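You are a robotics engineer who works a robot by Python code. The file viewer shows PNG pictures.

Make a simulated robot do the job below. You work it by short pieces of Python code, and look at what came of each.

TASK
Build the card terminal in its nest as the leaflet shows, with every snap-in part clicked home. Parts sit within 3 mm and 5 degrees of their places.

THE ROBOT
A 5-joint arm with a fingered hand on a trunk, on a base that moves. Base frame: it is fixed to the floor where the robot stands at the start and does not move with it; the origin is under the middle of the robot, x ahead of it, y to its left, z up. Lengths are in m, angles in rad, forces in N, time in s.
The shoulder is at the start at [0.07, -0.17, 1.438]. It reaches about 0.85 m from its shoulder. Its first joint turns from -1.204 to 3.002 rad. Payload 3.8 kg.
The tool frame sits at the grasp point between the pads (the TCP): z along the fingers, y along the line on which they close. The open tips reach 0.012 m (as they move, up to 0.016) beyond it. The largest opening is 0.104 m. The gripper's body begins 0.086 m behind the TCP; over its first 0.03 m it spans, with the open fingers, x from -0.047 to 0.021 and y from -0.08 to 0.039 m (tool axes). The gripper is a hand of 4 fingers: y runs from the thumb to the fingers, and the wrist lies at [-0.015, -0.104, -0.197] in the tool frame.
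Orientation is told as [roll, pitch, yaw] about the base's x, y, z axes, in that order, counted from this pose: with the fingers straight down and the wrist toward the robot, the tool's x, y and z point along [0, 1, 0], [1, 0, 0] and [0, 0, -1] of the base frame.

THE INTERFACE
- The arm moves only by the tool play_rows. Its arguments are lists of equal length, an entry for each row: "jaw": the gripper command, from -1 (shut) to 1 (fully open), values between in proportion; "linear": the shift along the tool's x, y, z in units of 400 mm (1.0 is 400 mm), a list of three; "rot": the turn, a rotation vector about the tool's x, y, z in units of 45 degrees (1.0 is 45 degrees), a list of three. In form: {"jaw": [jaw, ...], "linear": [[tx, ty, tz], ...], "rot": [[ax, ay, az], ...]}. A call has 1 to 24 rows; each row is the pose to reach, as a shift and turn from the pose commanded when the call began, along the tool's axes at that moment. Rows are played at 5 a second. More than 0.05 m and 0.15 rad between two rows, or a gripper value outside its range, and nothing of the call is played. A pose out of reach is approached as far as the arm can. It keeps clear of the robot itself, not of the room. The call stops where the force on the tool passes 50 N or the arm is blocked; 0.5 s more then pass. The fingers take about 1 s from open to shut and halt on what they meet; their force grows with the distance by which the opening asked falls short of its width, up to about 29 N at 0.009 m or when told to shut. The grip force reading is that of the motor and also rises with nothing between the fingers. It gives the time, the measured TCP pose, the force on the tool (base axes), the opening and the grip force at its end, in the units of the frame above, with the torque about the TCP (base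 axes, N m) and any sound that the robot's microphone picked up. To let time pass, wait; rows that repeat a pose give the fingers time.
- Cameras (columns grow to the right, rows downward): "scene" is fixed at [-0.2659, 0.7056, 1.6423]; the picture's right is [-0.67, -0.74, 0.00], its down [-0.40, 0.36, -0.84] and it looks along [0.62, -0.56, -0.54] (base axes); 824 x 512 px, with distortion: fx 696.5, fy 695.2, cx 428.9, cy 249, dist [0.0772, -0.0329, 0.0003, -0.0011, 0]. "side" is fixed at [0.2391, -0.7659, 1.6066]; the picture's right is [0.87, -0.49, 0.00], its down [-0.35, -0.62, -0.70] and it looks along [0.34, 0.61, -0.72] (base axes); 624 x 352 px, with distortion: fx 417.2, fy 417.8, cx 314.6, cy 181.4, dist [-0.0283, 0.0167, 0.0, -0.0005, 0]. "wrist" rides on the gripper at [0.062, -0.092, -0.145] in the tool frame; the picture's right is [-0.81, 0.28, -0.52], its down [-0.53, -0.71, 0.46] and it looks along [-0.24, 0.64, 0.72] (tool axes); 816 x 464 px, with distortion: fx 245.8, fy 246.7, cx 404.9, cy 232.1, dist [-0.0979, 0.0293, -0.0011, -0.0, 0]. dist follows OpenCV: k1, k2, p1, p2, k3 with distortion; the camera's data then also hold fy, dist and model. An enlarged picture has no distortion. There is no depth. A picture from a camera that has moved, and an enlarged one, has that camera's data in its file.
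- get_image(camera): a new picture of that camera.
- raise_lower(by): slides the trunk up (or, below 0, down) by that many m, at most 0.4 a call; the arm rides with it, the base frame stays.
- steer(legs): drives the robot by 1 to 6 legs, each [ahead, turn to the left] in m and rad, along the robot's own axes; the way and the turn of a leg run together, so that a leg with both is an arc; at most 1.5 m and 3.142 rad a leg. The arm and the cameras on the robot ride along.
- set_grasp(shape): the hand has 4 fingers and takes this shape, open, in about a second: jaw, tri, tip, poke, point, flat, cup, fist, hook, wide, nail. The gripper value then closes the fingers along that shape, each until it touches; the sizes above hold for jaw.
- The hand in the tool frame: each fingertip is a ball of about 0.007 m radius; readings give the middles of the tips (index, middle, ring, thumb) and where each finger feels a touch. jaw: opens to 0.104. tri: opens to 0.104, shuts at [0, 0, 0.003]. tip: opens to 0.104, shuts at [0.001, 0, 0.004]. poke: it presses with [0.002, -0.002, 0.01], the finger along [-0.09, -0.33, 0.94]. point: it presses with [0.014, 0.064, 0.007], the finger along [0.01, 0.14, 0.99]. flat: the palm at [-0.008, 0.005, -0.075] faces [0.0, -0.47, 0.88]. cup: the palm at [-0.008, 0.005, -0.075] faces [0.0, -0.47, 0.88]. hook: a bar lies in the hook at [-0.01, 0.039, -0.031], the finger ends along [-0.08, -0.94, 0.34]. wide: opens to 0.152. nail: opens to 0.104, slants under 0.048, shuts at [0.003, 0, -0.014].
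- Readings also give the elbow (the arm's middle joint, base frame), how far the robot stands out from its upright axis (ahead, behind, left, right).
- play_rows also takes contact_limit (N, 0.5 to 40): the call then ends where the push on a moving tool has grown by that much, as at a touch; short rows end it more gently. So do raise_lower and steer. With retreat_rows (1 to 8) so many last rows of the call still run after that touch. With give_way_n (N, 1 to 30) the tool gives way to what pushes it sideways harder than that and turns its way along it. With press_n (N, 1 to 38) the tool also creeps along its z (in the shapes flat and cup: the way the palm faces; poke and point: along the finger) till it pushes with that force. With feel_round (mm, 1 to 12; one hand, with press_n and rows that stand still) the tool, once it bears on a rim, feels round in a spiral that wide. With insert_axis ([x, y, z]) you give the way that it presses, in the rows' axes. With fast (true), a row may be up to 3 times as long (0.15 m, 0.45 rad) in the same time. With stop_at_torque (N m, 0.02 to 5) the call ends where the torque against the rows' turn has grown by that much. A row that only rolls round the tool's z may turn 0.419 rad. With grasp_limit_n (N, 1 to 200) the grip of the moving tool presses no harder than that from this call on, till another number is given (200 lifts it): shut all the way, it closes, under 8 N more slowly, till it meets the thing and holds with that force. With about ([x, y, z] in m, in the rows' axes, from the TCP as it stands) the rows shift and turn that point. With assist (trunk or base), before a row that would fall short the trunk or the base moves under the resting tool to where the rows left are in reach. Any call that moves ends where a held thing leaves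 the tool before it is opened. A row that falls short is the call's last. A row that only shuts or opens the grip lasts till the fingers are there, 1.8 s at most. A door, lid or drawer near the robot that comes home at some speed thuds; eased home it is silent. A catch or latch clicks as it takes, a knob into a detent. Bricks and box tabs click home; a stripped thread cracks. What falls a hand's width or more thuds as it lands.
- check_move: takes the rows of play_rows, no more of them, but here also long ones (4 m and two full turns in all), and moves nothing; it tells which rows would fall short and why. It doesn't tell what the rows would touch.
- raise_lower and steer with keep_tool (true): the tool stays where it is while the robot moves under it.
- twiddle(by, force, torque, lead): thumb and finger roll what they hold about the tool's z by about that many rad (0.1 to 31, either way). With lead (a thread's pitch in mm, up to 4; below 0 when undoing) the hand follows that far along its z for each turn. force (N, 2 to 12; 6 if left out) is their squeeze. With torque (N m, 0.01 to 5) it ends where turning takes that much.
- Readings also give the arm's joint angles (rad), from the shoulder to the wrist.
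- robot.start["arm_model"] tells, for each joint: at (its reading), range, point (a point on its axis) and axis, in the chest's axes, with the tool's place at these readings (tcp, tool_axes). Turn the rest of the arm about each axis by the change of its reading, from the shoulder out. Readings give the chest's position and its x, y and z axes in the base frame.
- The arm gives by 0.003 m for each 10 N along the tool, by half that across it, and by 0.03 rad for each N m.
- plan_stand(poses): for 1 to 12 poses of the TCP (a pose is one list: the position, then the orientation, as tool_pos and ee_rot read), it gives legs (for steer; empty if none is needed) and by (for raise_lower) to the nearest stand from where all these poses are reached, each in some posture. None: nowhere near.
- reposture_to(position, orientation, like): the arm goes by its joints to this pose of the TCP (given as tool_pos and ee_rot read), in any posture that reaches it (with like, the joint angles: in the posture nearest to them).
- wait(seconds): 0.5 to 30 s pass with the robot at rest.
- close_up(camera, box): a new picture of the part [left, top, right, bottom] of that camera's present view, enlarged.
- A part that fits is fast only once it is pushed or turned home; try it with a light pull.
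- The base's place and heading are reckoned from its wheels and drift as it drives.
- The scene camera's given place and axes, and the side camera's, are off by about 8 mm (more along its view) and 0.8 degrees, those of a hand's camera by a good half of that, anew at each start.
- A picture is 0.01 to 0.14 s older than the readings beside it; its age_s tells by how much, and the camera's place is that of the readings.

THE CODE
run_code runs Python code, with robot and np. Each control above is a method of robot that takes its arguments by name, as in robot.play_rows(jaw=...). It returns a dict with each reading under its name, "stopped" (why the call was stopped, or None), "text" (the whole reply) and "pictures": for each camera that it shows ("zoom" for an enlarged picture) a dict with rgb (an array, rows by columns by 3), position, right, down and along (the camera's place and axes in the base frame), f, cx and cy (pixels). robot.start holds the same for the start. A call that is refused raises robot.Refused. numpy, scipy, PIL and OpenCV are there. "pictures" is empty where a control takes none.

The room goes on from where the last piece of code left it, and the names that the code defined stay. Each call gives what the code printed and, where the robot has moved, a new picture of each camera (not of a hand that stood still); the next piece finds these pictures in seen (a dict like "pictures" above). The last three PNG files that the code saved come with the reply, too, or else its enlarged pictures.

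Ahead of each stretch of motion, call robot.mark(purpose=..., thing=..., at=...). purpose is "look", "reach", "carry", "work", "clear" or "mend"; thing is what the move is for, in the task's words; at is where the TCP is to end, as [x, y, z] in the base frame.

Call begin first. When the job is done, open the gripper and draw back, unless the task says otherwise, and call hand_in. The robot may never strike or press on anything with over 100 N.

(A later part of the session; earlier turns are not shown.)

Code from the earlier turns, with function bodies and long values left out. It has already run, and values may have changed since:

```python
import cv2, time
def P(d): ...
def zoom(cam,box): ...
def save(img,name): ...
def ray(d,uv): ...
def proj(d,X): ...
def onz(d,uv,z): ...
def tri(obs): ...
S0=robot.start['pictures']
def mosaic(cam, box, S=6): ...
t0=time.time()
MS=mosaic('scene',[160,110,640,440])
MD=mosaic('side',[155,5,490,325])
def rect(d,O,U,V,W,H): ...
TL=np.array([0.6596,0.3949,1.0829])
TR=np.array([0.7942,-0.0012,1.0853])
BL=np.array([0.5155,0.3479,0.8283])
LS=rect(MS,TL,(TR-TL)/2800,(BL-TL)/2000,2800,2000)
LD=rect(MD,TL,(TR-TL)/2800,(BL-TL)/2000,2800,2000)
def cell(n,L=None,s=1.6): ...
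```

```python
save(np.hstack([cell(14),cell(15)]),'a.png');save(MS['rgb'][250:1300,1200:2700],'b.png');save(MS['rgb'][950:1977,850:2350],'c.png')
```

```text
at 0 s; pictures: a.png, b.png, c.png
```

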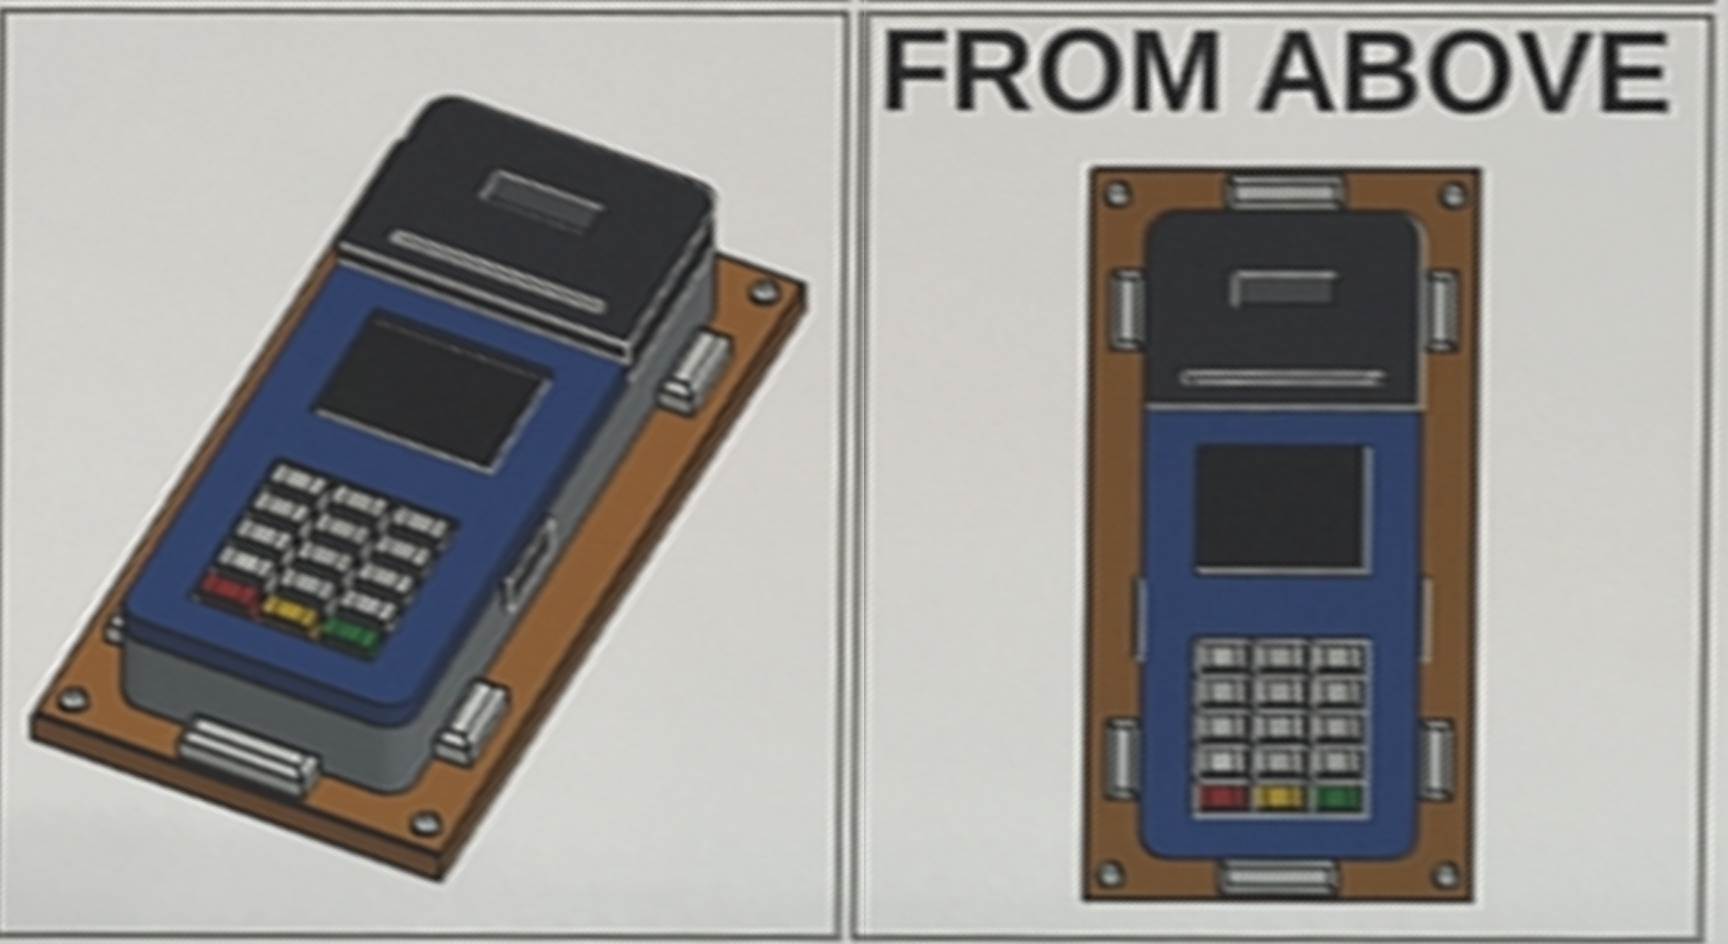

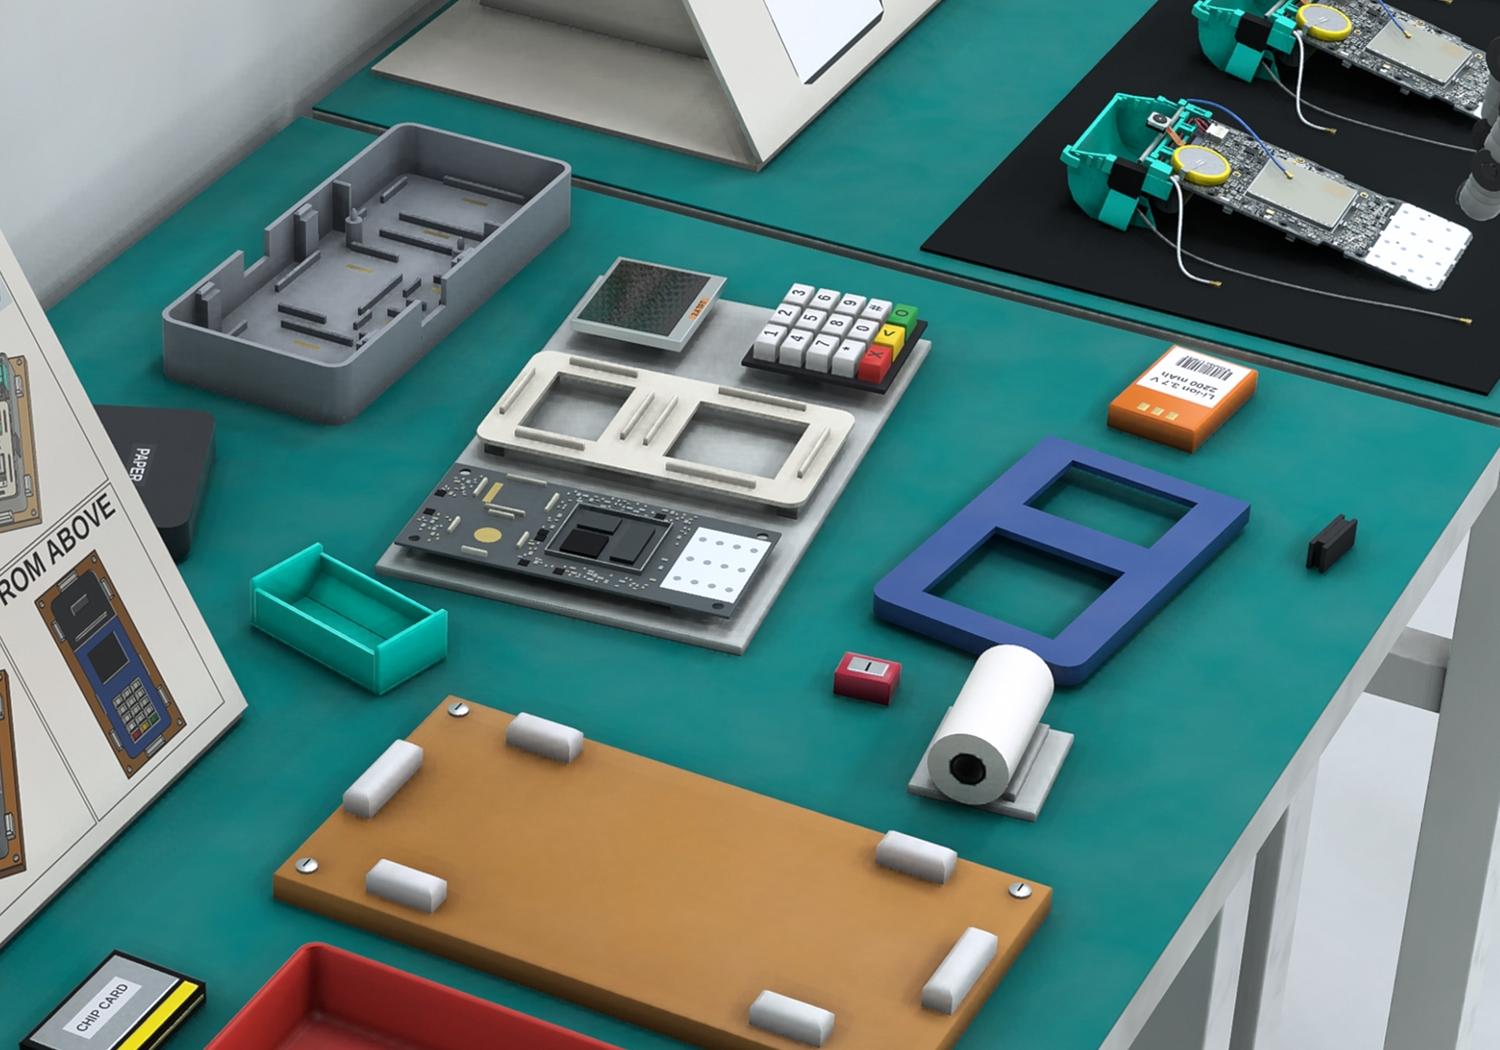

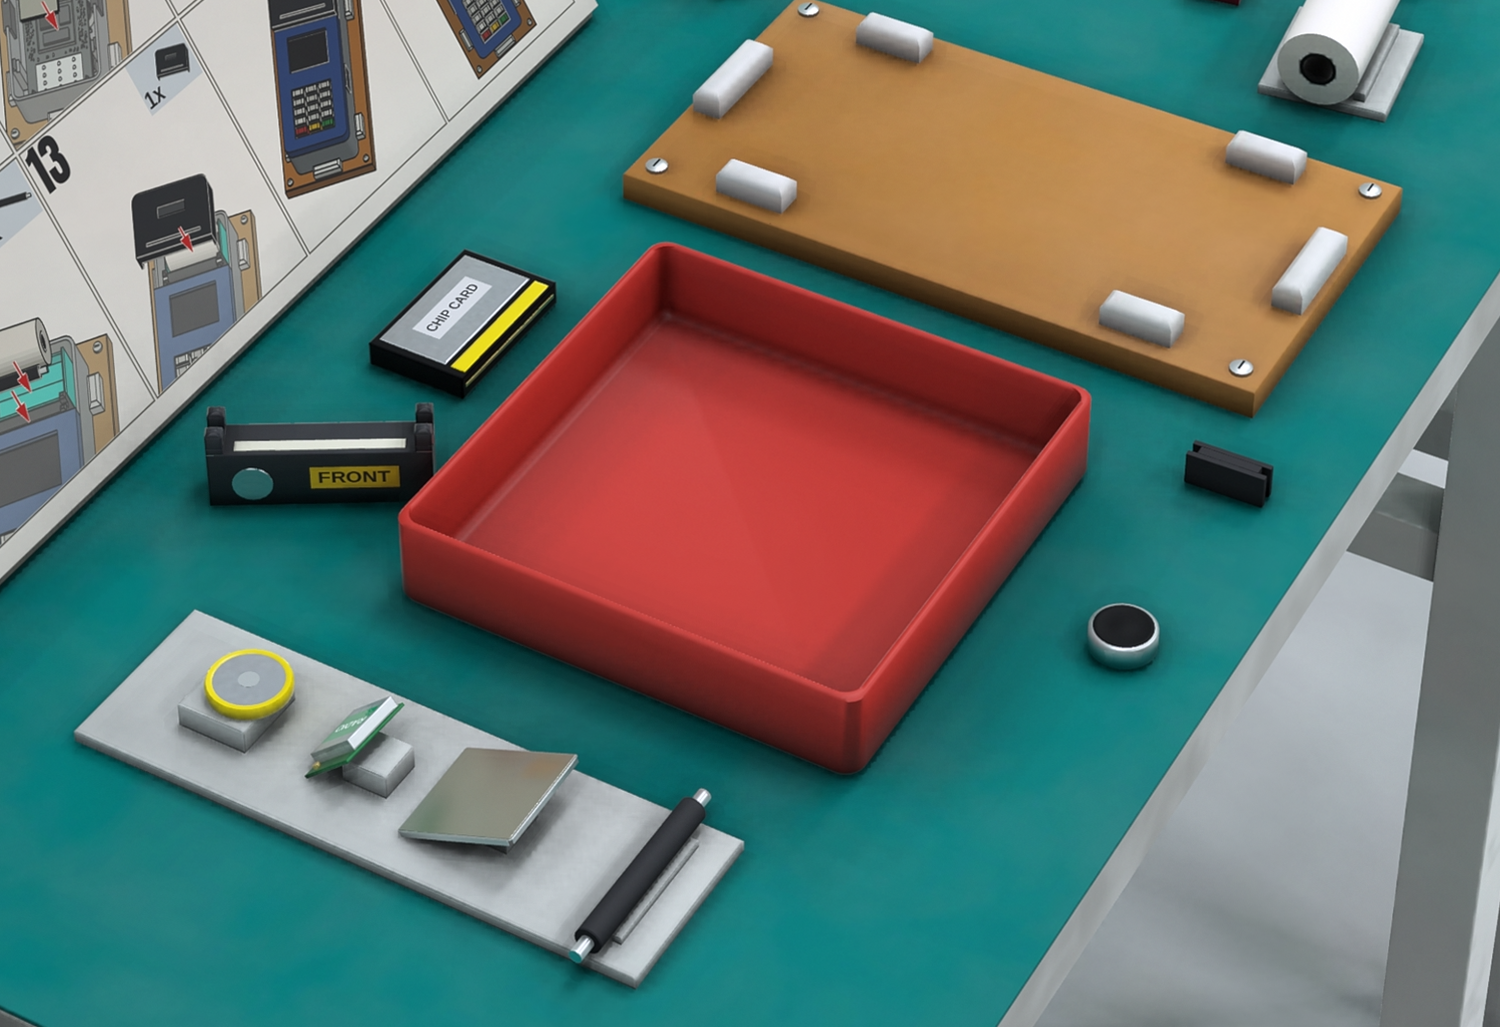

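```python
save(MD['rgb'][820:1914,700:2012],'a.png');save(MD['rgb'][620:1350,0:1000],'b.png')
import pickle; pickle.dump((MS,MD,LS,LD,S0),open('start.pkl','wb'))
```

```text
at 0 s; pictures: a.png, b.png
```

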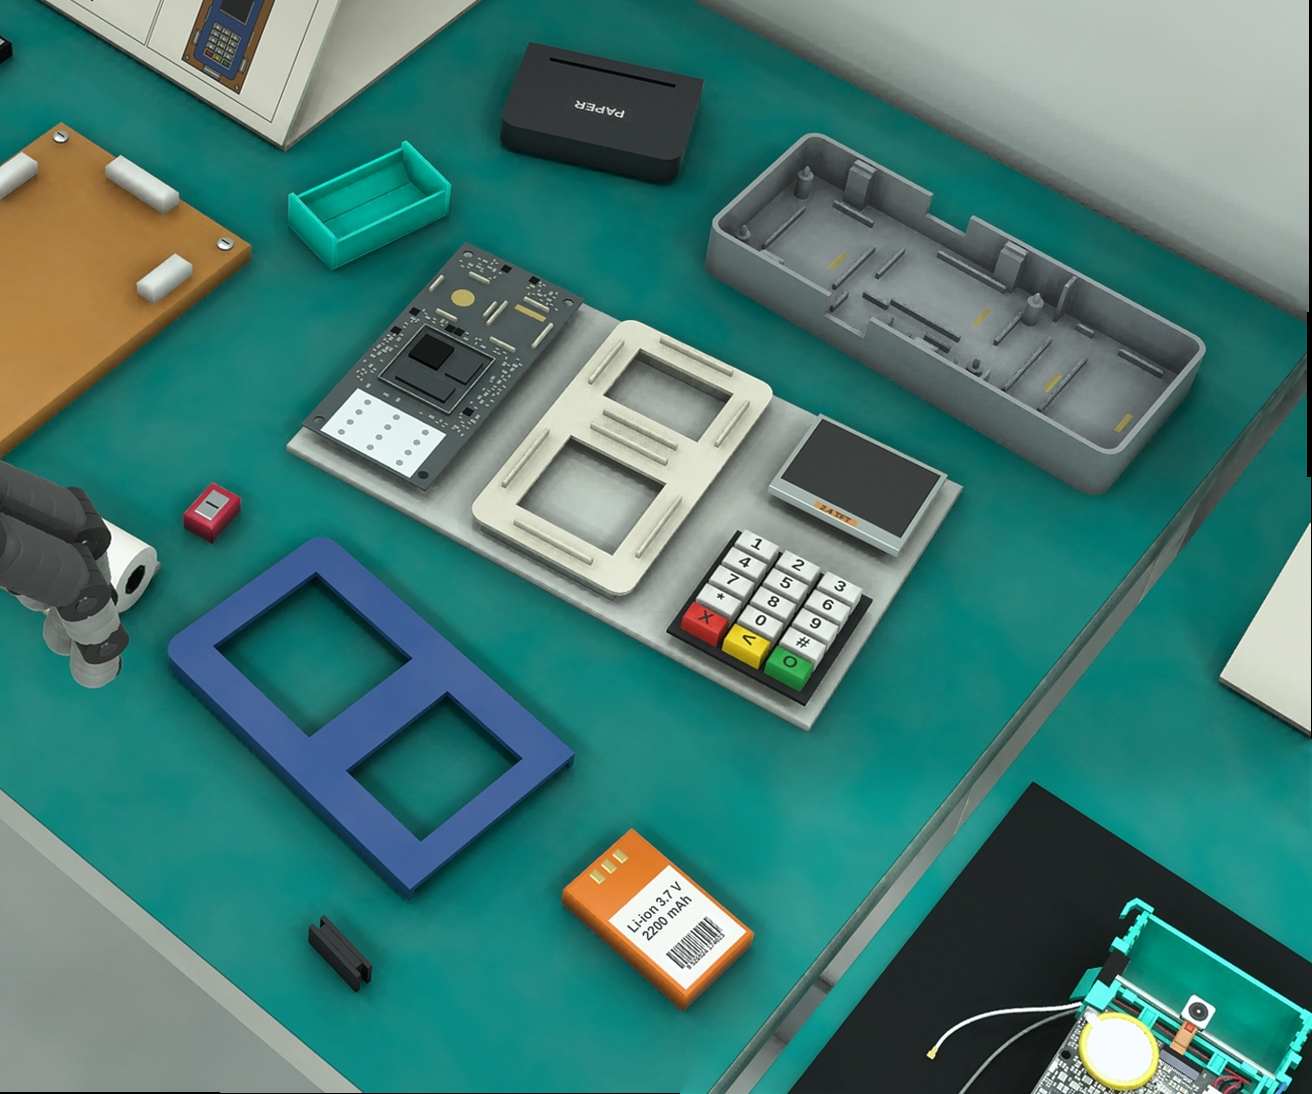

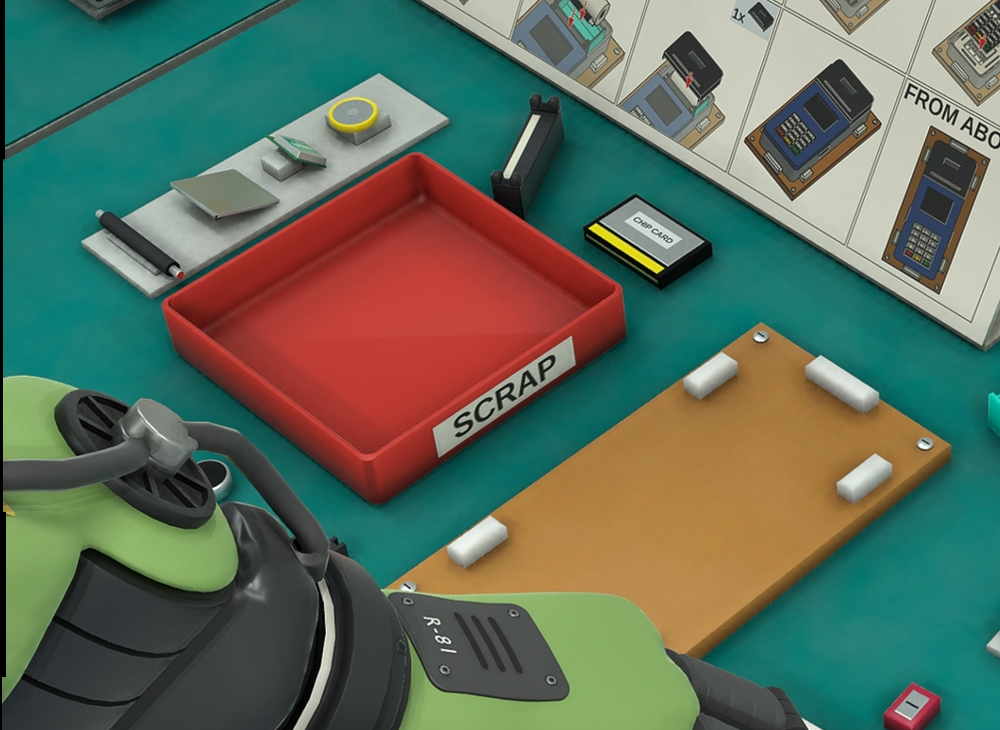

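```python
t0=time.time()
MW=mosaic('wrist',[0,10,450,280],S=4); print(MW['rgb'].shape,MW['f'],time.time()-t0)
save(cv2.resize(MW['rgb'],None,fx=0.5,fy=0.5,interpolation=cv2.INTER_AREA),'a.png')
```

```text
(1019, 1693, 3) 852.9 9.99206280708313
at 0 s; pictures: a.png
```

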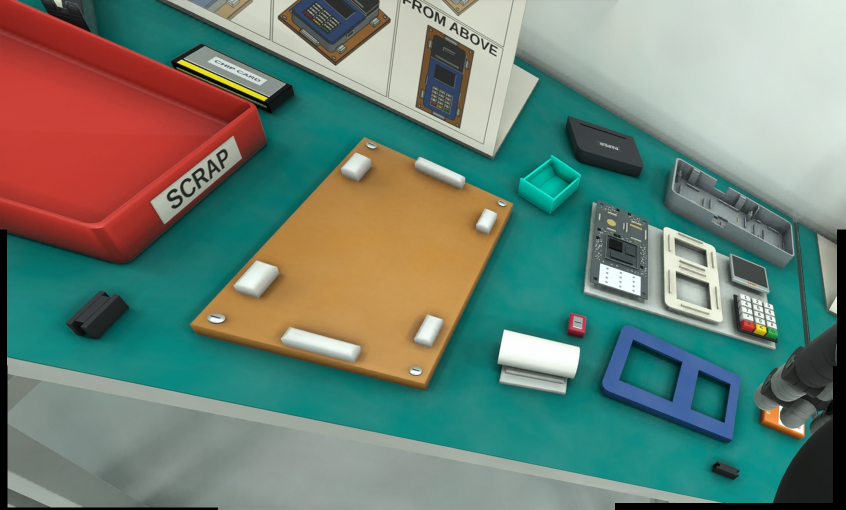

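```python
sb=lambda u,v:(1200+u,250+v); sc=lambda u,v:(850+u,950+v); da=lambda u,v:(700+u,820+v); db=lambda u,v:(u,620+v); ww=lambda u,v:(2*u+.5,2*v+.5)
F={
'scrFR':dict(s=sb(458,709),d=da(225,243),w=ww(502,203)),
'scrFL':dict(s=sb(306,865),d=da(61,136),w=ww(371,146)),
'scrNR':dict(s=sb(1020,889),w=ww(415,371)),
'scrNL':dict(s=sc(1240,367),d=db(408,587),w=ww(216,319)),
'gold':dict(s=sb(487,535),d=da(462,297),w=ww(611,223)),
'kgreen':dict(s=sb(903,313),d=da(790,661),w=ww(773,331)),
'kred':dict(s=sb(876,355),d=da(705,617),w=ww(747,326)),
'batc':dict(s=sb(1157,412),d=da(609,866)),
'coin':dict(s=sc(248,679),d=db(353,113)),
'sw':dict(s=sb(868,665),d=da(211,505),w=ww(577,323)),
'bl1':dict(s=sb(921,590),d=da(318,571),w=ww(635,340)),
'bl2':dict(s=sb(997,527),d=da(412,658),w=ww(681,363)),
'bl3':dict(s=sb(1123,571),d=da(310,736),w=ww(668,403)),
'bl4':dict(s=sb(1053,638),d=da(214,646),w=ww(618,379)),
'bl5':dict(s=sb(1072,461),d=da(522,759),w=ww(729,386)),
'bl6':dict(s=sb(1197,502),d=da(420,839),w=ww(722,424)),
'chip':dict(s=sc(452,307),d=db(654,231),w=ww(238,75)),
'paper':dict(s=sb(140,465),d=da(599,108),w=ww(605,143)),
}
CM={'s':MS,'d':MD,'w':MW}
for k,o in F.items():
    X,e=tri([(CM[c],uv) for c,uv in o.items()]); print(k,X.round(4),np.round(e,4))
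```

```text
scrFR [ 0.5957 -0.0949  0.8335] [0.0006 0.0066 0.0063]
scrFL [0.5629 0.0012 0.8332] [0.001  0.0064 0.0056]
scrNR [ 0.4017 -0.1579  0.8364] [0.0025 0.0025]
scrNL [ 0.3697 -0.0644  0.8318] [0.0002 0.0052 0.0053]
gold [ 0.6671 -0.1744  0.8359] [0.0013 0.0066 0.0063]
kgreen [ 0.6697 -0.3956  0.8443] [0.0028 0.0062 0.008 ]
kred [ 0.6539 -0.3639  0.8425] [0.0032 0.0055 0.0069]
batc [ 0.5667 -0.4327  0.8302] [0.0014 0.0014]
coin [0.4556 0.2402 0.8337] [0.0033 0.0033]
sw [ 0.5219 -0.219   0.832 ] [0.0012 0.006  0.0063]
bl1 [ 0.5427 -0.2686  0.8323] [0.0012 0.0054 0.0062]
bl2 [ 0.5529 -0.3199  0.8315] [0.0023 0.0055 0.0068]
bl3 [ 0.5023 -0.33    0.8307] [0.0033 0.0058 0.0074]
bl4 [ 0.491  -0.2787  0.8322] [0.0021 0.0062 0.0075]
bl5 [ 0.5655 -0.3767  0.8303] [0.0027 0.0053 0.0066]
bl6 [ 0.5152 -0.387   0.8309] [0.0033 0.0051 0.007 ]
chip [0.551  0.0941 0.8305] [0.002  0.006  0.0047]
paper [ 0.7818 -0.1055  0.841 ] [0.0022 0.0092 0.0093]
at 0 s; pictures: none, as the robot has not moved
```

```python
from scipy.spatial.transform import Rotation as Rot
from scipy.optimize import least_squares
AM=robot.start['arm_model']
q0=np.array(AM['at']);AX=np.array(AM['axis']);PT=np.array(AM['point']);RG=np.array(AM['range']);JI=[0,1,3,5,6]
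T0=np.array(AM['tcp']);R0=np.array(AM['tool_axes']).T
def rv(v): return cv2.Rodrigues(np.asarray(v,float))[0]
def fk(q5,full=False):
    R=np.eye(3);p=np.zeros(3);axs=[];pts=[]
    for j,qq in zip(JI,q5):
        a=AX[j]/np.linalg.norm(AX[j])
        axs.append(R@a);pts.append(R@PT[j]+p)
        Rj=rv(a*(qq-q0[j])); p=p+R@(PT[j]-Rj@PT[j]); R=R@Rj
    if full: return R@T0+p,R@R0,np.array(axs),np.array(pts)
    return R@T0+p,R@R0
RD=np.array([[0,1,0],[1,0,0],[0,0,-1.]]).T
def Rrpy(rpy): return Rot.from_euler('xyz',rpy).as_matrix()@RD
def rpyR(R): return Rot.from_matrix(R@RD.T).as_euler('xyz')
def Rz(a): return rv([0,0,a])
def ik(p,R,base=(0,0,0),x0=None,lim=True):
    B=Rz(base[2]); p=B.T@(np.array(p)-[base[0],base[1],0]); R=B.T@R
    x=np.r_[q0[JI],p[2]+0.45] if x0 is None else np.array(x0,float)
    lo=np.r_[RG[JI,0],0.546];hi=np.r_[RG[JI,1],1.486]
    for it in range(60):
        pp,RR,axs,pts=fk(x[:5],True)
        e=np.r_[p-(pp+[0,0,x[5]]),0.3*cv2.Rodrigues(R@RR.T)[0].ravel()]
        J=np.zeros((6,6));J[:3,:5]=np.cross(axs,pp-pts).T;J[3:,:5]=0.3*axs.T;J[2,5]=1
        if np.linalg.norm(e)<1e-5:break
        dx=np.linalg.solve(J.T@J+1e-5*np.eye(6),J.T@e); s=np.abs(dx).max()
        if s>0.3: dx*=0.3/s
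        x=x+dx
        if lim: x=np.clip(x,lo,hi)
    return x,np.linalg.norm(e),np.linalg.svd(J)[1][-1]
np.set_printoptions(precision=4,suppress=True,linewidth=170)
print(ik([0.3452,-0.3553,1.0207],RD))
for p in [(0.48,-0.08,0.85),(0.77,-0.30,0.85),(0.57,-0.45,0.85),(0.55,0.1,0.85),(0.4,0.23,0.85)]:
    print(p)
    for yaw in range(-120,181,20):
        best=None
        for x0 in [None,[0.3,0.5,1.2,0,0,1.3],[0.3,0.3,1.5,-0.5,2,1.4],[0.8,0.2,1.0,0,-1,1.2],[-0.5,1.5,1.2,0.5,2.5,1.1]]:
            x,e,s=ik(p,Rrpy([0,0,np.radians(yaw)]),x0=x0)
            if e<1e-4 and (best is None or all(np.abs(x-b).max()>0.01 for b in best)):
                best=(best or [])+[x]; print('   ',yaw,x.round(2),round(s,3))
```

```text
(array([-0.925 ,  1.5894,  2.182 , -0.6111,  1.5896,  1.4382]), np.float64(1.5535894974686446e-06), np.float64(0.06298109801604354))
(0.48, -0.08, 0.85)
    20 [ 0.37 -0.21  2.25 -2.01 -0.33  1.12] 0.009
(0.77, -0.3, 0.85)
(0.57, -0.45, 0.85)
    -60 [ 0.58  0.56  1.56 -1.74  0.83  1.14] 0.014
    -40 [ 0.49  0.4   0.66 -0.63  0.6   1.44] 0.016
    0 [-0.92  2.3   1.48  0.09  2.3   1.14] 0.104
    20 [-0.78  2.27  1.35  0.49  2.    1.06] 0.078
(0.55, 0.1, 0.85)
(0.4, 0.23, 0.85)
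at 0 s; pictures: none, as the robot has not moved
```

```python
import matplotlib; matplotlib.use('Agg'); import matplotlib.pyplot as plt
# sample the 3-dim set of joint values that give fingers straight down
def fkb(Q):
    N=len(Q);R=np.tile(np.eye(3),(N,1,1));p=np.zeros((N,3));axs=[];pts=[]
    for k,j in enumerate(JI):
        a=AX[j]/np.linalg.norm(AX[j]); axs.append(R@a);pts.append(R@PT[j]+p)
        Rj=Rot.from_rotvec(np.outer(Q[:,k]-q0[j],a)).as_matrix()
        p=p+np.einsum('nij,nj->ni',R,PT[j]-Rj@PT[j]);R=R@Rj
    return R@T0+p,R@R0,np.stack(axs,1),np.stack(pts,1)
rng=np.random.default_rng(0)
N=300000
Q=RG[JI,0]+rng.random((N,5))*(RG[JI,1]-RG[JI,0])
for it in range(25):
    p,R,axs,pts=fkb(Q); z=R[:,:,2]; e=np.array([0,0,-1.])-z
    J=np.stack([np.cross(axs[:,3],z),np.cross(axs[:,4],z)],-1)
    d=np.linalg.solve(np.swapaxes(J,1,2)@J+1e-4*np.eye(2),(np.swapaxes(J,1,2)@e[...,None]))[...,0]
    Q[:,3:]+=np.clip(d,-0.5,0.5); Q[:,3:]=(Q[:,3:]+np.pi)%(2*np.pi)-np.pi
p,R,axs,pts=fkb(Q)
ok=(R[:,2,2]<-0.99999)&np.all((Q>RG[JI,0]+0.05)&(Q<RG[JI,1]-0.05),1)&(0.85-p[:,2]<1.486)
Qs=Q[ok];ps=p[ok];Rs=R[ok];yaws=np.degrees(np.arctan2(Rs[:,1,1],Rs[:,0,1]))
J=np.zeros((ok.sum(),6,6));J[:,:3,:5]=np.swapaxes(np.cross(axs[ok],ps[:,None]-pts[ok]),1,2);J[:,3:,:5]=0.3*np.swapaxes(axs[ok],1,2);J[:,2,5]=1
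sv=np.linalg.svd(J,compute_uv=False)[:,-1]
elz=pts[ok][:,2,2]-ps[:,2]
print(ok.sum())
fig,ax=plt.subplots(3,4,figsize=(16,12))
for a,y in zip(ax.ravel(),range(-90,150,20)):
    m=(np.abs(yaws-y)<4)&(elz>0.12)
    s=a.scatter(ps[m,0],ps[m,1],c=sv[m],s=6,vmin=0,vmax=0.1);a.set_title('yaw %d'%y);a.set_xlim(-0.2,0.9);a.set_ylim(-0.9,0.5);a.set_aspect('equal');a.grid()
plt.tight_layout();plt.savefig('a.png',dpi=80);plt.close()
```

```text
Traceback (most recent call last):
  File "code11", line 1, in <module>
    import matplotlib; matplotlib.use('Agg'); import matplotlib.pyplot as plt
    ^^^^^^^^^^^^^^^^^
ModuleNotFoundError: No module named 'matplotlib'
at 0 s; pictures: none, as the robot has not moved
```

```python
def fkb(Q):
    N=len(Q);R=np.tile(np.eye(3),(N,1,1));p=np.zeros((N,3));axs=[];pts=[]
    for k,j in enumerate(JI):
        a=AX[j]/np.linalg.norm(AX[j]); axs.append(R@a);pts.append(R@PT[j]+p)
        Rj=Rot.from_rotvec(np.outer(Q[:,k]-q0[j],a)).as_matrix()
        p=p+np.einsum('nij,nj->ni',R,PT[j]-Rj@PT[j]);R=R@Rj
    return R@T0+p,R@R0,np.stack(axs,1),np.stack(pts,1)
rng=np.random.default_rng(0)
N=200000
Q=RG[JI,0]+rng.random((N,5))*(RG[JI,1]-RG[JI,0])
for it in range(20):
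    p,R,axs,pts=fkb(Q); z=R[:,:,2]; e=np.array([0,0,-1.])-z
    J=np.stack([np.cross(axs[:,3],z),np.cross(axs[:,4],z)],-1)
    d=np.linalg.solve(np.swapaxes(J,1,2)@J+1e-4*np.eye(2),(np.swapaxes(J,1,2)@e[...,None]))[...,0]
    Q[:,3:]+=np.clip(d,-0.5,0.5); Q[:,3:]=(Q[:,3:]+np.pi)%(2*np.pi)-np.pi
p,R,axs,pts=fkb(Q)
ok=(R[:,2,2]<-0.99999)&np.all((Q>RG[JI,0]+0.05)&(Q<RG[JI,1]-0.05),1)&(0.85-p[:,2]<1.486)
Qs=Q[ok];ps=p[ok];Rs=R[ok];yaws=np.degrees(np.arctan2(Rs[:,1,1],Rs[:,0,1]))
J=np.zeros((ok.sum(),6,6));J[:,:3,:5]=np.swapaxes(np.cross(axs[ok],ps[:,None]-pts[ok]),1,2);J[:,3:,:5]=0.3*np.swapaxes(axs[ok],1,2);J[:,2,5]=1
sv=np.linalg.svd(J,compute_uv=False)[:,-1]
elz=pts[ok][:,2,2]-ps[:,2]
print(ok.sum())
ims=[]
for y in range(-75,105,15):
    im=np.full((390,330,3),255,np.uint8); f=lambda x,y:(int((0.4-y)*270),int((1.0-x)*300))
    for g in np.arange(-1,1.01,0.1):
        col=(0,0,0) if abs(g)<1e-6 else (210,210,210)
        cv2.line(im,f(g,-1),f(g,1),col,1);cv2.line(im,f(-1,g),f(1,g),col,1)
    m=np.where((np.abs(yaws-y)<3)&(elz>0.12))[0]
    for i in m[np.argsort(sv[m])]:
        c=cv2.applyColorMap(np.uint8([[min(255,sv[i]*2550)]]),cv2.COLORMAP_JET)[0,0][::-1]
        cv2.circle(im,f(ps[i,0],ps[i,1]),2,tuple(int(v) for v in c),-1)
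    cv2.putText(im,'yaw %d'%y,(5,20),0,0.6,(0,0,0),2); cv2.rectangle(im,(0,0),(329,389),(0,0,0),2);ims.append(im)
save(np.vstack([np.hstack(ims[i*4:i*4+4]) for i in range(3)]),'a.png')
```

```text
32983
at 0 s; pictures: a.png
```

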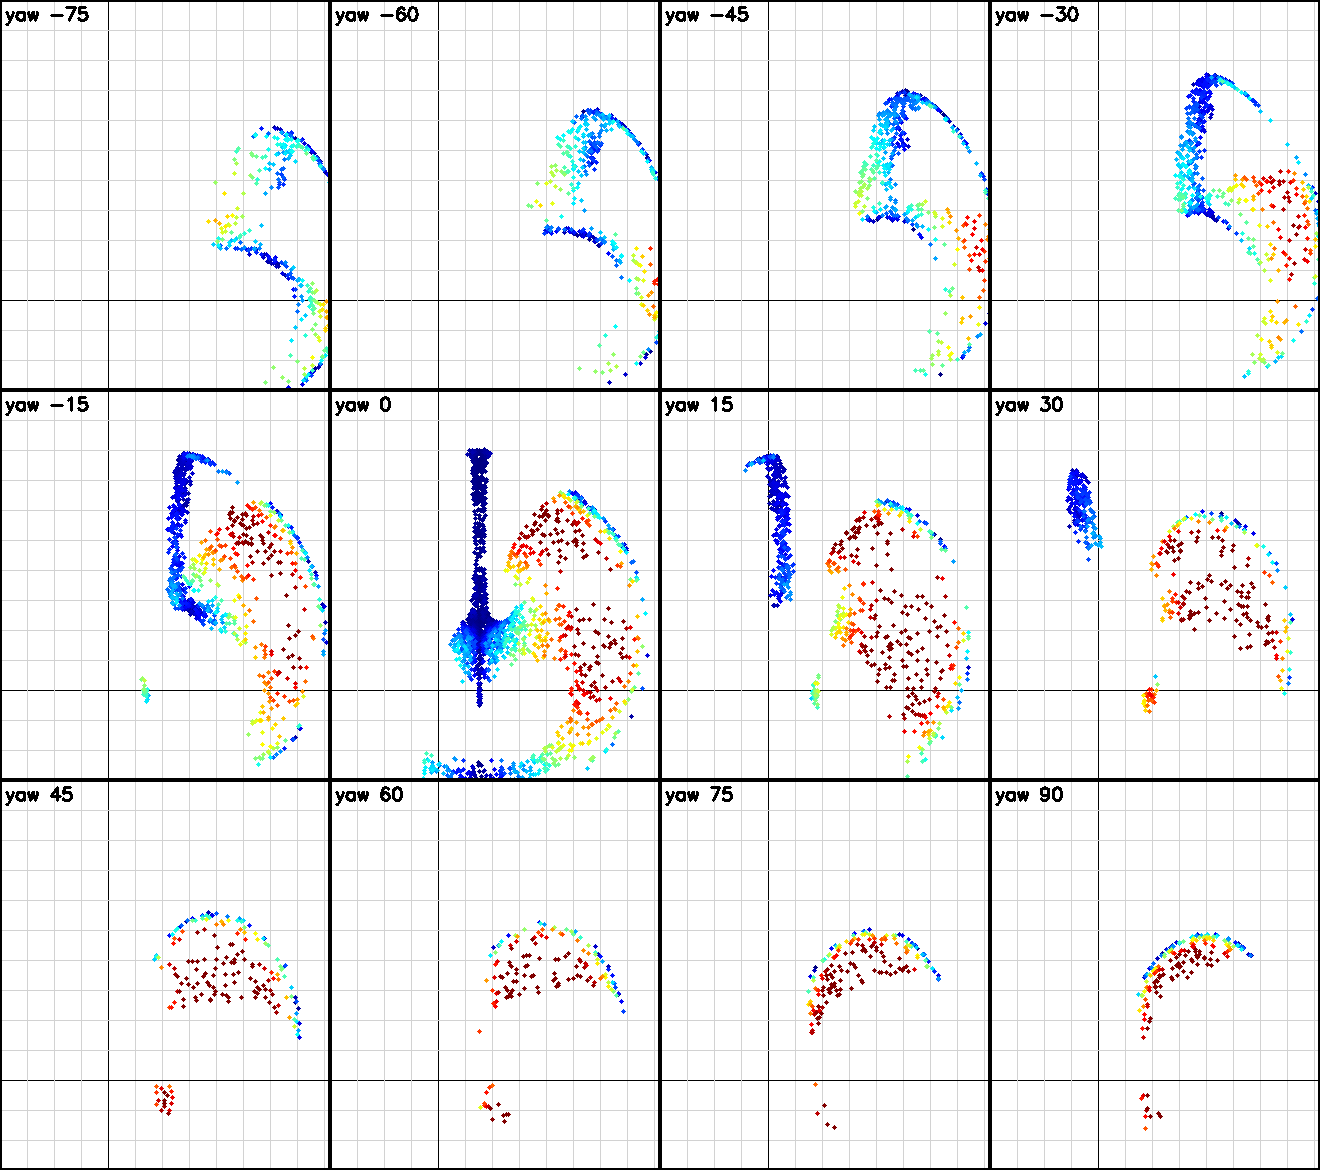

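```python
def ortho(R):
    U,_,V=np.linalg.svd(R);return U@V
def corr(d,x):
    c=P(d);R=rv(x[3:6]).T@ortho(c['R'])   # turn in camera axes, shift in camera axes
    o=dict(d);o['position']=c['pos']+x[:3]@ortho(c['R']);o['right'],o['down'],o['along']=R
    return o
def ba3(F,x0=None,sig={'s':1,'d':1,'w':1},fs=1.0):
    keys=list(F);X0=np.array([tri([(CMc[c],uv) for c,uv in F[k].items()])[0] for k in keys])
    idx={c:np.array([i for i,k in enumerate(keys) if c in F[k]]) for c in 'sdw'};UV={c:np.array([F[keys[i]][c] for i in idx[c]]) for c in 'sdw'}
    pri=np.r_[[.006,.006,.01],[.01]*3,[.006,.006,.01],[.01]*3,[.003]*3,[.005]*3]
    def res(x):
        X=x[18:].reshape(-1,3);r=[x[:18]/pri]
        for n,c in enumerate('sdw'):
            r.append(((proj(corr(CM[c],x[6*n:6*n+6]),X[idx[c]])-UV[c])/sig[c]).ravel())
        return np.concatenate(r)
    from scipy.sparse import lil_matrix
    m=18+2*sum(len(v) for v in idx.values());Sp=lil_matrix((m,18+X0.size));Sp[:18,:18]=np.eye(18);o=18
    for n,c in enumerate('sdw'):
        for i in idx[c]:
            Sp[o:o+2,6*n:6*n+6]=1;Sp[o:o+2,18+3*i:21+3*i]=1;o+=2
    x=np.r_[np.zeros(18) if x0 is None else x0,X0.ravel()]
    from scipy.optimize._numdiff import approx_derivative
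    import scipy.sparse as sp, scipy.sparse.linalg as spl
    for it in range(15):
        r=res(x);J=approx_derivative(res,x,sparsity=Sp,method='2-point',abs_step=1e-7)
        w=1/(1+(r/(2*fs))**2);w[:18]=1
        W=sp.diags(w);x=x-spl.spsolve((J.T@W@J).tocsc(),J.T@(w*r))
    r=res(x);o=18;E={}
    for c in 'sdw':
        E[c]=r[o:o+2*len(idx[c])].reshape(-1,2)*sig[c];o+=2*len(idx[c]);print(c,len(idx[c]),'median px',np.median(np.linalg.norm(E[c],axis=1)).round(2),'90%',np.percentile(np.linalg.norm(E[c],axis=1),90).round(2))
    return x[:18],dict(zip(keys,x[18:].reshape(-1,3)))
CMc=dict(CM)
xc,XF=ba3(F,sig={'s':1.5,'d':1.5,'w':2.5}); print(xc.reshape(3,6))
CMc={c:corr(CM[c],xc[6*n:6*n+6]) for n,c in enumerate('sdw')}
for k in XF: print(k,XF[k])
def gray(im): return cv2.cvtColor(im,cv2.COLOR_RGB2GRAY).astype(np.float32)
def subpix(r):
    _,mx,_,(x,y)=cv2.minMaxLoc(r)
    if x in(0,r.shape[1]-1) or y in(0,r.shape[0]-1): return None,0
    p=r[y-1:y+2,x-1:x+2];g=np.array([p[1,2]-p[1,0],p[2,1]-p[0,1]])/2
    H=np.array([[p[1,2]+p[1,0]-2*p[1,1],(p[2,2]+p[0,0]-p[0,2]-p[2,0])/4],[0,p[2,1]+p[0,1]-2*p[1,1]]]);H[1,0]=H[0,1]
    ev=np.linalg.eigvalsh(-H)
    if ev[0]<0.12*ev[1] or ev[0]<=0: return None,0
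    return np.array([x,y])-np.linalg.solve(H,g),mx
def match(ref,oth,X,U,V,h=14,s=8,blur=1.0):
    X=np.array(X);U=np.array(U);V=np.array(V)
    a=gray(rect(ref,X-h*U-h*V,U,V,2*h+1,2*h+1));b=gray(rect(oth,X-(h+s)*(U+V),U,V,2*(h+s)+1,2*(h+s)+1))
    a=cv2.GaussianBlur(a,(0,0),blur);b=cv2.GaussianBlur(b,(0,0),blur)
    if a.std()<3: return None,0
    p,m=subpix(cv2.matchTemplate(b,a,cv2.TM_CCOEFF_NORMED))
    if p is None: return None,0
    return proj(oth,X+(p[0]-s)*U+(p[1]-s)*V)[0],m
top=lambda d,x0,x1,y0,y1,z,r=0.0005: rect(d,[x1,y1,z],[0,-r,0],[-r,0,0],int((y1-y0)/r),int((x1-x0)/r))
save(top(CMc['d'],0.25,0.92,-0.58,0.32,0.826,0.0007),'a.png')
```

```text
s 18 median px 0.38 90% 0.61
d 17 median px 0.3 90% 0.75
w 16 median px 2.21 90% 5.3
[[-0.0001  0.0009 -0.0009 -0.0014 -0.0057 -0.0016]
 [ 0.0001  0.0004  0.0029  0.01    0.0008 -0.0038]
 [ 0.0004 -0.0001 -0.0002 -0.0035  0.0012 -0.0002]]
scrFR [ 0.6013 -0.0886  0.8307]
scrFL [0.5681 0.0081 0.8309]
scrNR [ 0.4067 -0.1556  0.8297]
scrNL [ 0.3734 -0.0584  0.8297]
gold [ 0.6735 -0.1686  0.8334]
kgreen [ 0.6754 -0.3913  0.8418]
kred [ 0.66   -0.3595  0.8411]
batc [ 0.5731 -0.4239  0.8288]
coin [0.4582 0.2492 0.8365]
sw [ 0.5272 -0.2138  0.8295]
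bl1 [ 0.5477 -0.2631  0.8297]
bl2 [ 0.5582 -0.3154  0.8294]
bl3 [ 0.5076 -0.3264  0.8293]
bl4 [ 0.4957 -0.2743  0.8297]
bl5 [ 0.5707 -0.3722  0.8287]
bl6 [ 0.5201 -0.3829  0.8296]
chip [0.556  0.1014 0.8291]
paper [ 0.7899 -0.1008  0.838 ]
at 0 s; pictures: a.png
```

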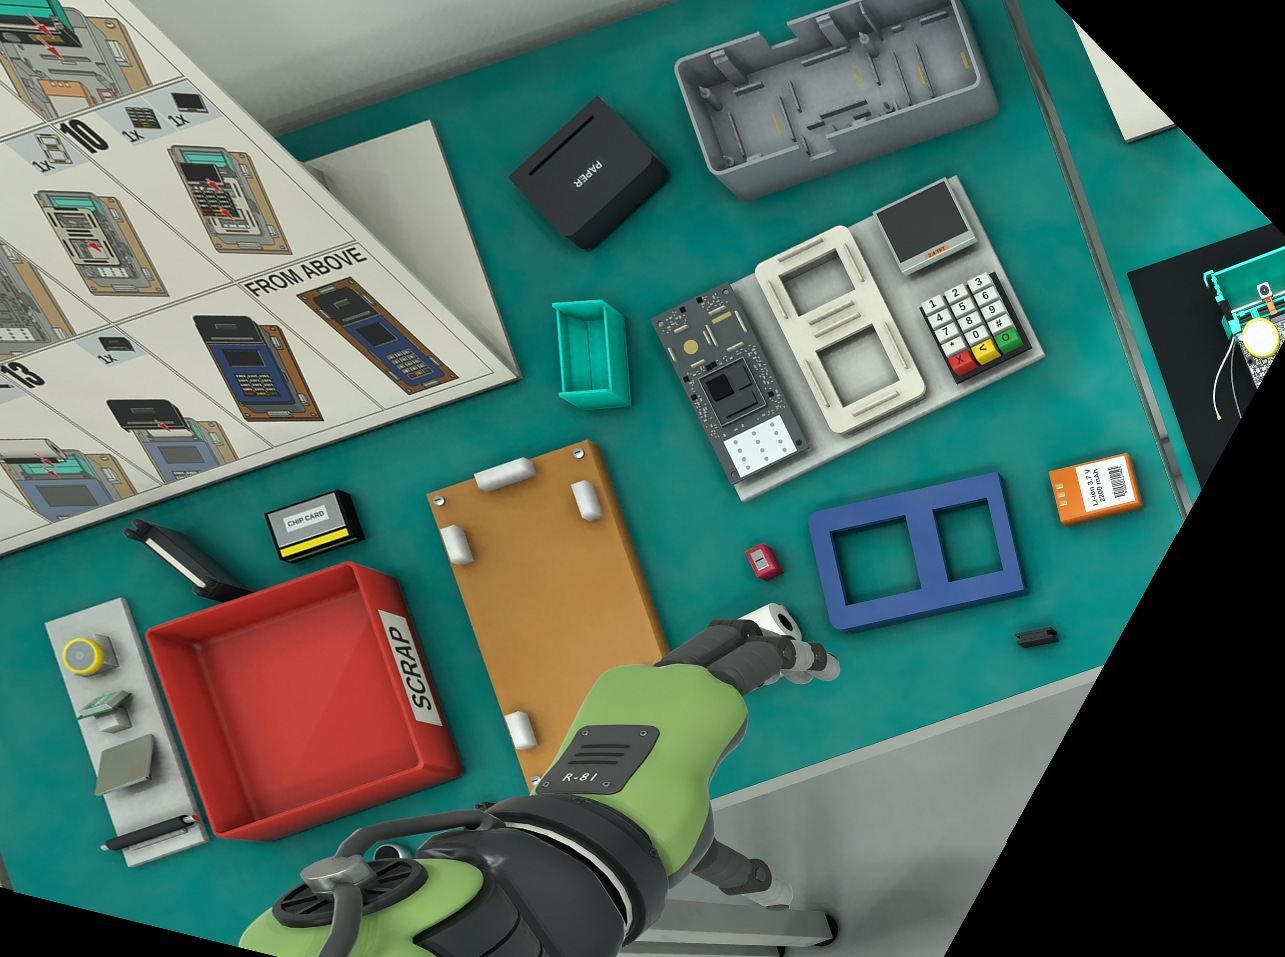

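```python
def inimg(d,uv,m=25):
    h,w=d['rgb'].shape[:2]; return m<uv[0]<w-m and m<uv[1]<h-m and d['rgb'][int(uv[1]),int(uv[0])].sum()>0
F2={}
# leaflet plane
pl=[]
for name,a,b in [('TL',(168,237),(247,11)),('TR',(334,139),(360,57)),('BR',(403,269),(319,166)),('BL',(268,397),(220,104))]:
    pl.append(tri([(corr(S0['scene'],xc[:6]),a),(corr(S0['side'],xc[6:12]),b)])[0])
TL,TR,BR,BL=pl; eU=(TR-TL+BR-BL);eU/=np.linalg.norm(eU);eV=(BL-TL+BR-TR);eV-=eU*(eV@eU);eV/=np.linalg.norm(eV)
r=0.0004;im=gray(rect(CMc['d'],TL,eU*r,eV*r,1050,740))
for n,c in enumerate(cv2.goodFeaturesToTrack(im,200,0.05,25)[:,0]):
    X=TL+c[0]*r*eU+c[1]*r*eV;o={'d':proj(CMc['d'],X)[0]}
    for k in 'sw':
        if inimg(CMc[k],proj(CMc[k],X)[0]):
            uv,m=match(CMc['d'],CMc[k],X,eU*r,eV*r,h=18,s=16)
            if m>0.85:o[k]=uv
    if len(o)>1:F2['L%d'%n]=o
print(len(F2))
r=0.0003;U=np.array([0,-r,0]);V=np.array([-r,0,0])
im=gray(rect(CMc['d'],[0.92,0.32,0.83],U,V,3000,2230))
for n,c in enumerate(cv2.goodFeaturesToTrack(im,500,0.03,25,blockSize=7)[:,0]):
    X0=np.array([0.92,0.32,0.83])+c[0]*U+c[1]*V;uvd=proj(CMc['d'],X0)[0];best=(0,)
    for z in [0.82,0.825,0.83,0.835,0.84,0.845]:
        X=onz(CMc['d'],uvd,z)[0]
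        if inimg(CMc['s'],proj(CMc['s'],X)[0]):
            uv,m=match(CMc['d'],CMc['s'],X,U,V,h=14,s=9)
            if m>best[0]:best=(m,uv)
    if best[0]>0.9:
        o={'d':uvd,'s':best[1]};X,e=tri([(CMc['d'],uvd),(CMc['s'],best[1])])
        if e[0]>0.0005: continue
        if inimg(CMc['w'],proj(CMc['w'],X)[0]):
            uv,m=match(CMc['d'],CMc['w'],X,U,V,h=16,s=14,blur=1.5)
            if m>0.85:o['w']=uv
        F2['T%d'%n]=o
print(len(F2))
xc,X2=ba3(F2,xc,sig={'s':.4,'d':.4,'w':.5}); print(xc.reshape(3,6))
CMc={c:corr(CM[c],xc[6*n:6*n+6]) for n,c in enumerate('sdw')}
im=MW['rgb'].copy()
for k,o in F2.items():
    if 'w' in o:
        p=proj(CMc['w'],X2[k])[0];cv2.circle(im,tuple(int(a) for a in p),3,(255,0,0),-1);cv2.line(im,tuple(int(a) for a in p),tuple(int(a) for a in p+30*(o['w']-p)),(255,255,0),2)
save(cv2.resize(im,None,fx=0.6,fy=0.6,interpolation=cv2.INTER_AREA),'a.png')
```

```text
195
253
s 252 median px 0.05 90% 0.12
d 253 median px 0.09 90% 0.19
w 56 median px 0.16 90% 0.53
[[ 0.0009 -0.0036 -0.0035 -0.0041 -0.0071 -0.0042]
 [-0.0005 -0.0016  0.0018  0.0081  0.0032 -0.0067]
 [-0.0005  0.0006  0.0008 -0.003   0.0041 -0.0003]]
at 0 s; pictures: a.png
```

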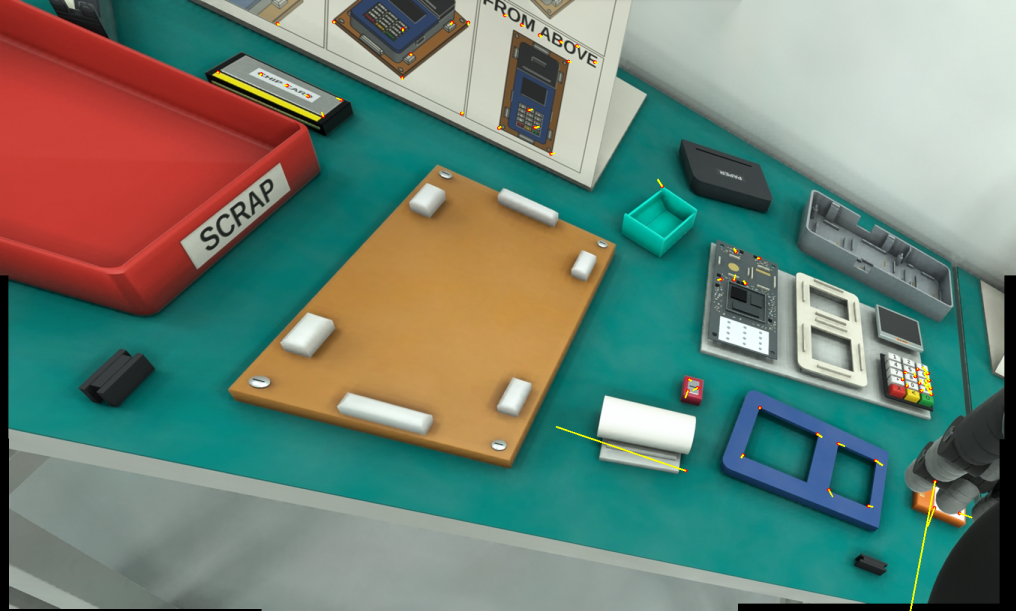

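```python
C0={'s':corr(S0['scene'],xc[:6]),'d':corr(S0['side'],xc[6:12]),'w':corr(S0['wrist'],xc[12:])}
def gridimg(im,x1,y1,r,step=0.1,col=(255,255,0)):
    im=im.copy();H,W=im.shape[:2]
    for g in np.arange(np.ceil((x1-H*r)/step),np.floor(x1/step)+1)*step:
        y=int(round((x1-g)/r));cv2.line(im,(0,y),(12,y),col,1);cv2.putText(im,'%g'%round(g*1000),(14,y+4),0,0.4,col,1)
        for h in np.arange(np.ceil((y1-W*r)/step),np.floor(y1/step)+1)*step: cv2.drawMarker(im,(int(round((y1-h)/r)),y),col,cv2.MARKER_CROSS,5,1)
    for g in np.arange(np.ceil((y1-W*r)/step),np.floor(y1/step)+1)*step:
        x=int(round((y1-g)/r));cv2.line(im,(x,0),(x,12),col,1);cv2.putText(im,'%g'%round(g*1000),(x-12,24),0,0.4,col,1)
    return im
save(np.hstack([gridimg(top(C0[c],-0.5,1.1,-1.0,0.8,0.0,0.003),1.1,0.8,0.003,0.2,(255,0,0)) for c in 'sdw']),'a.png')
z=zoom('side',[0,150,300,352]);save(z['rgb'],'b.png')
z=zoom('scene',[500,0,824,512]);save(z['rgb'],'c.png')
```

```text
at 0 s; pictures: a.png, b.png, c.png
```

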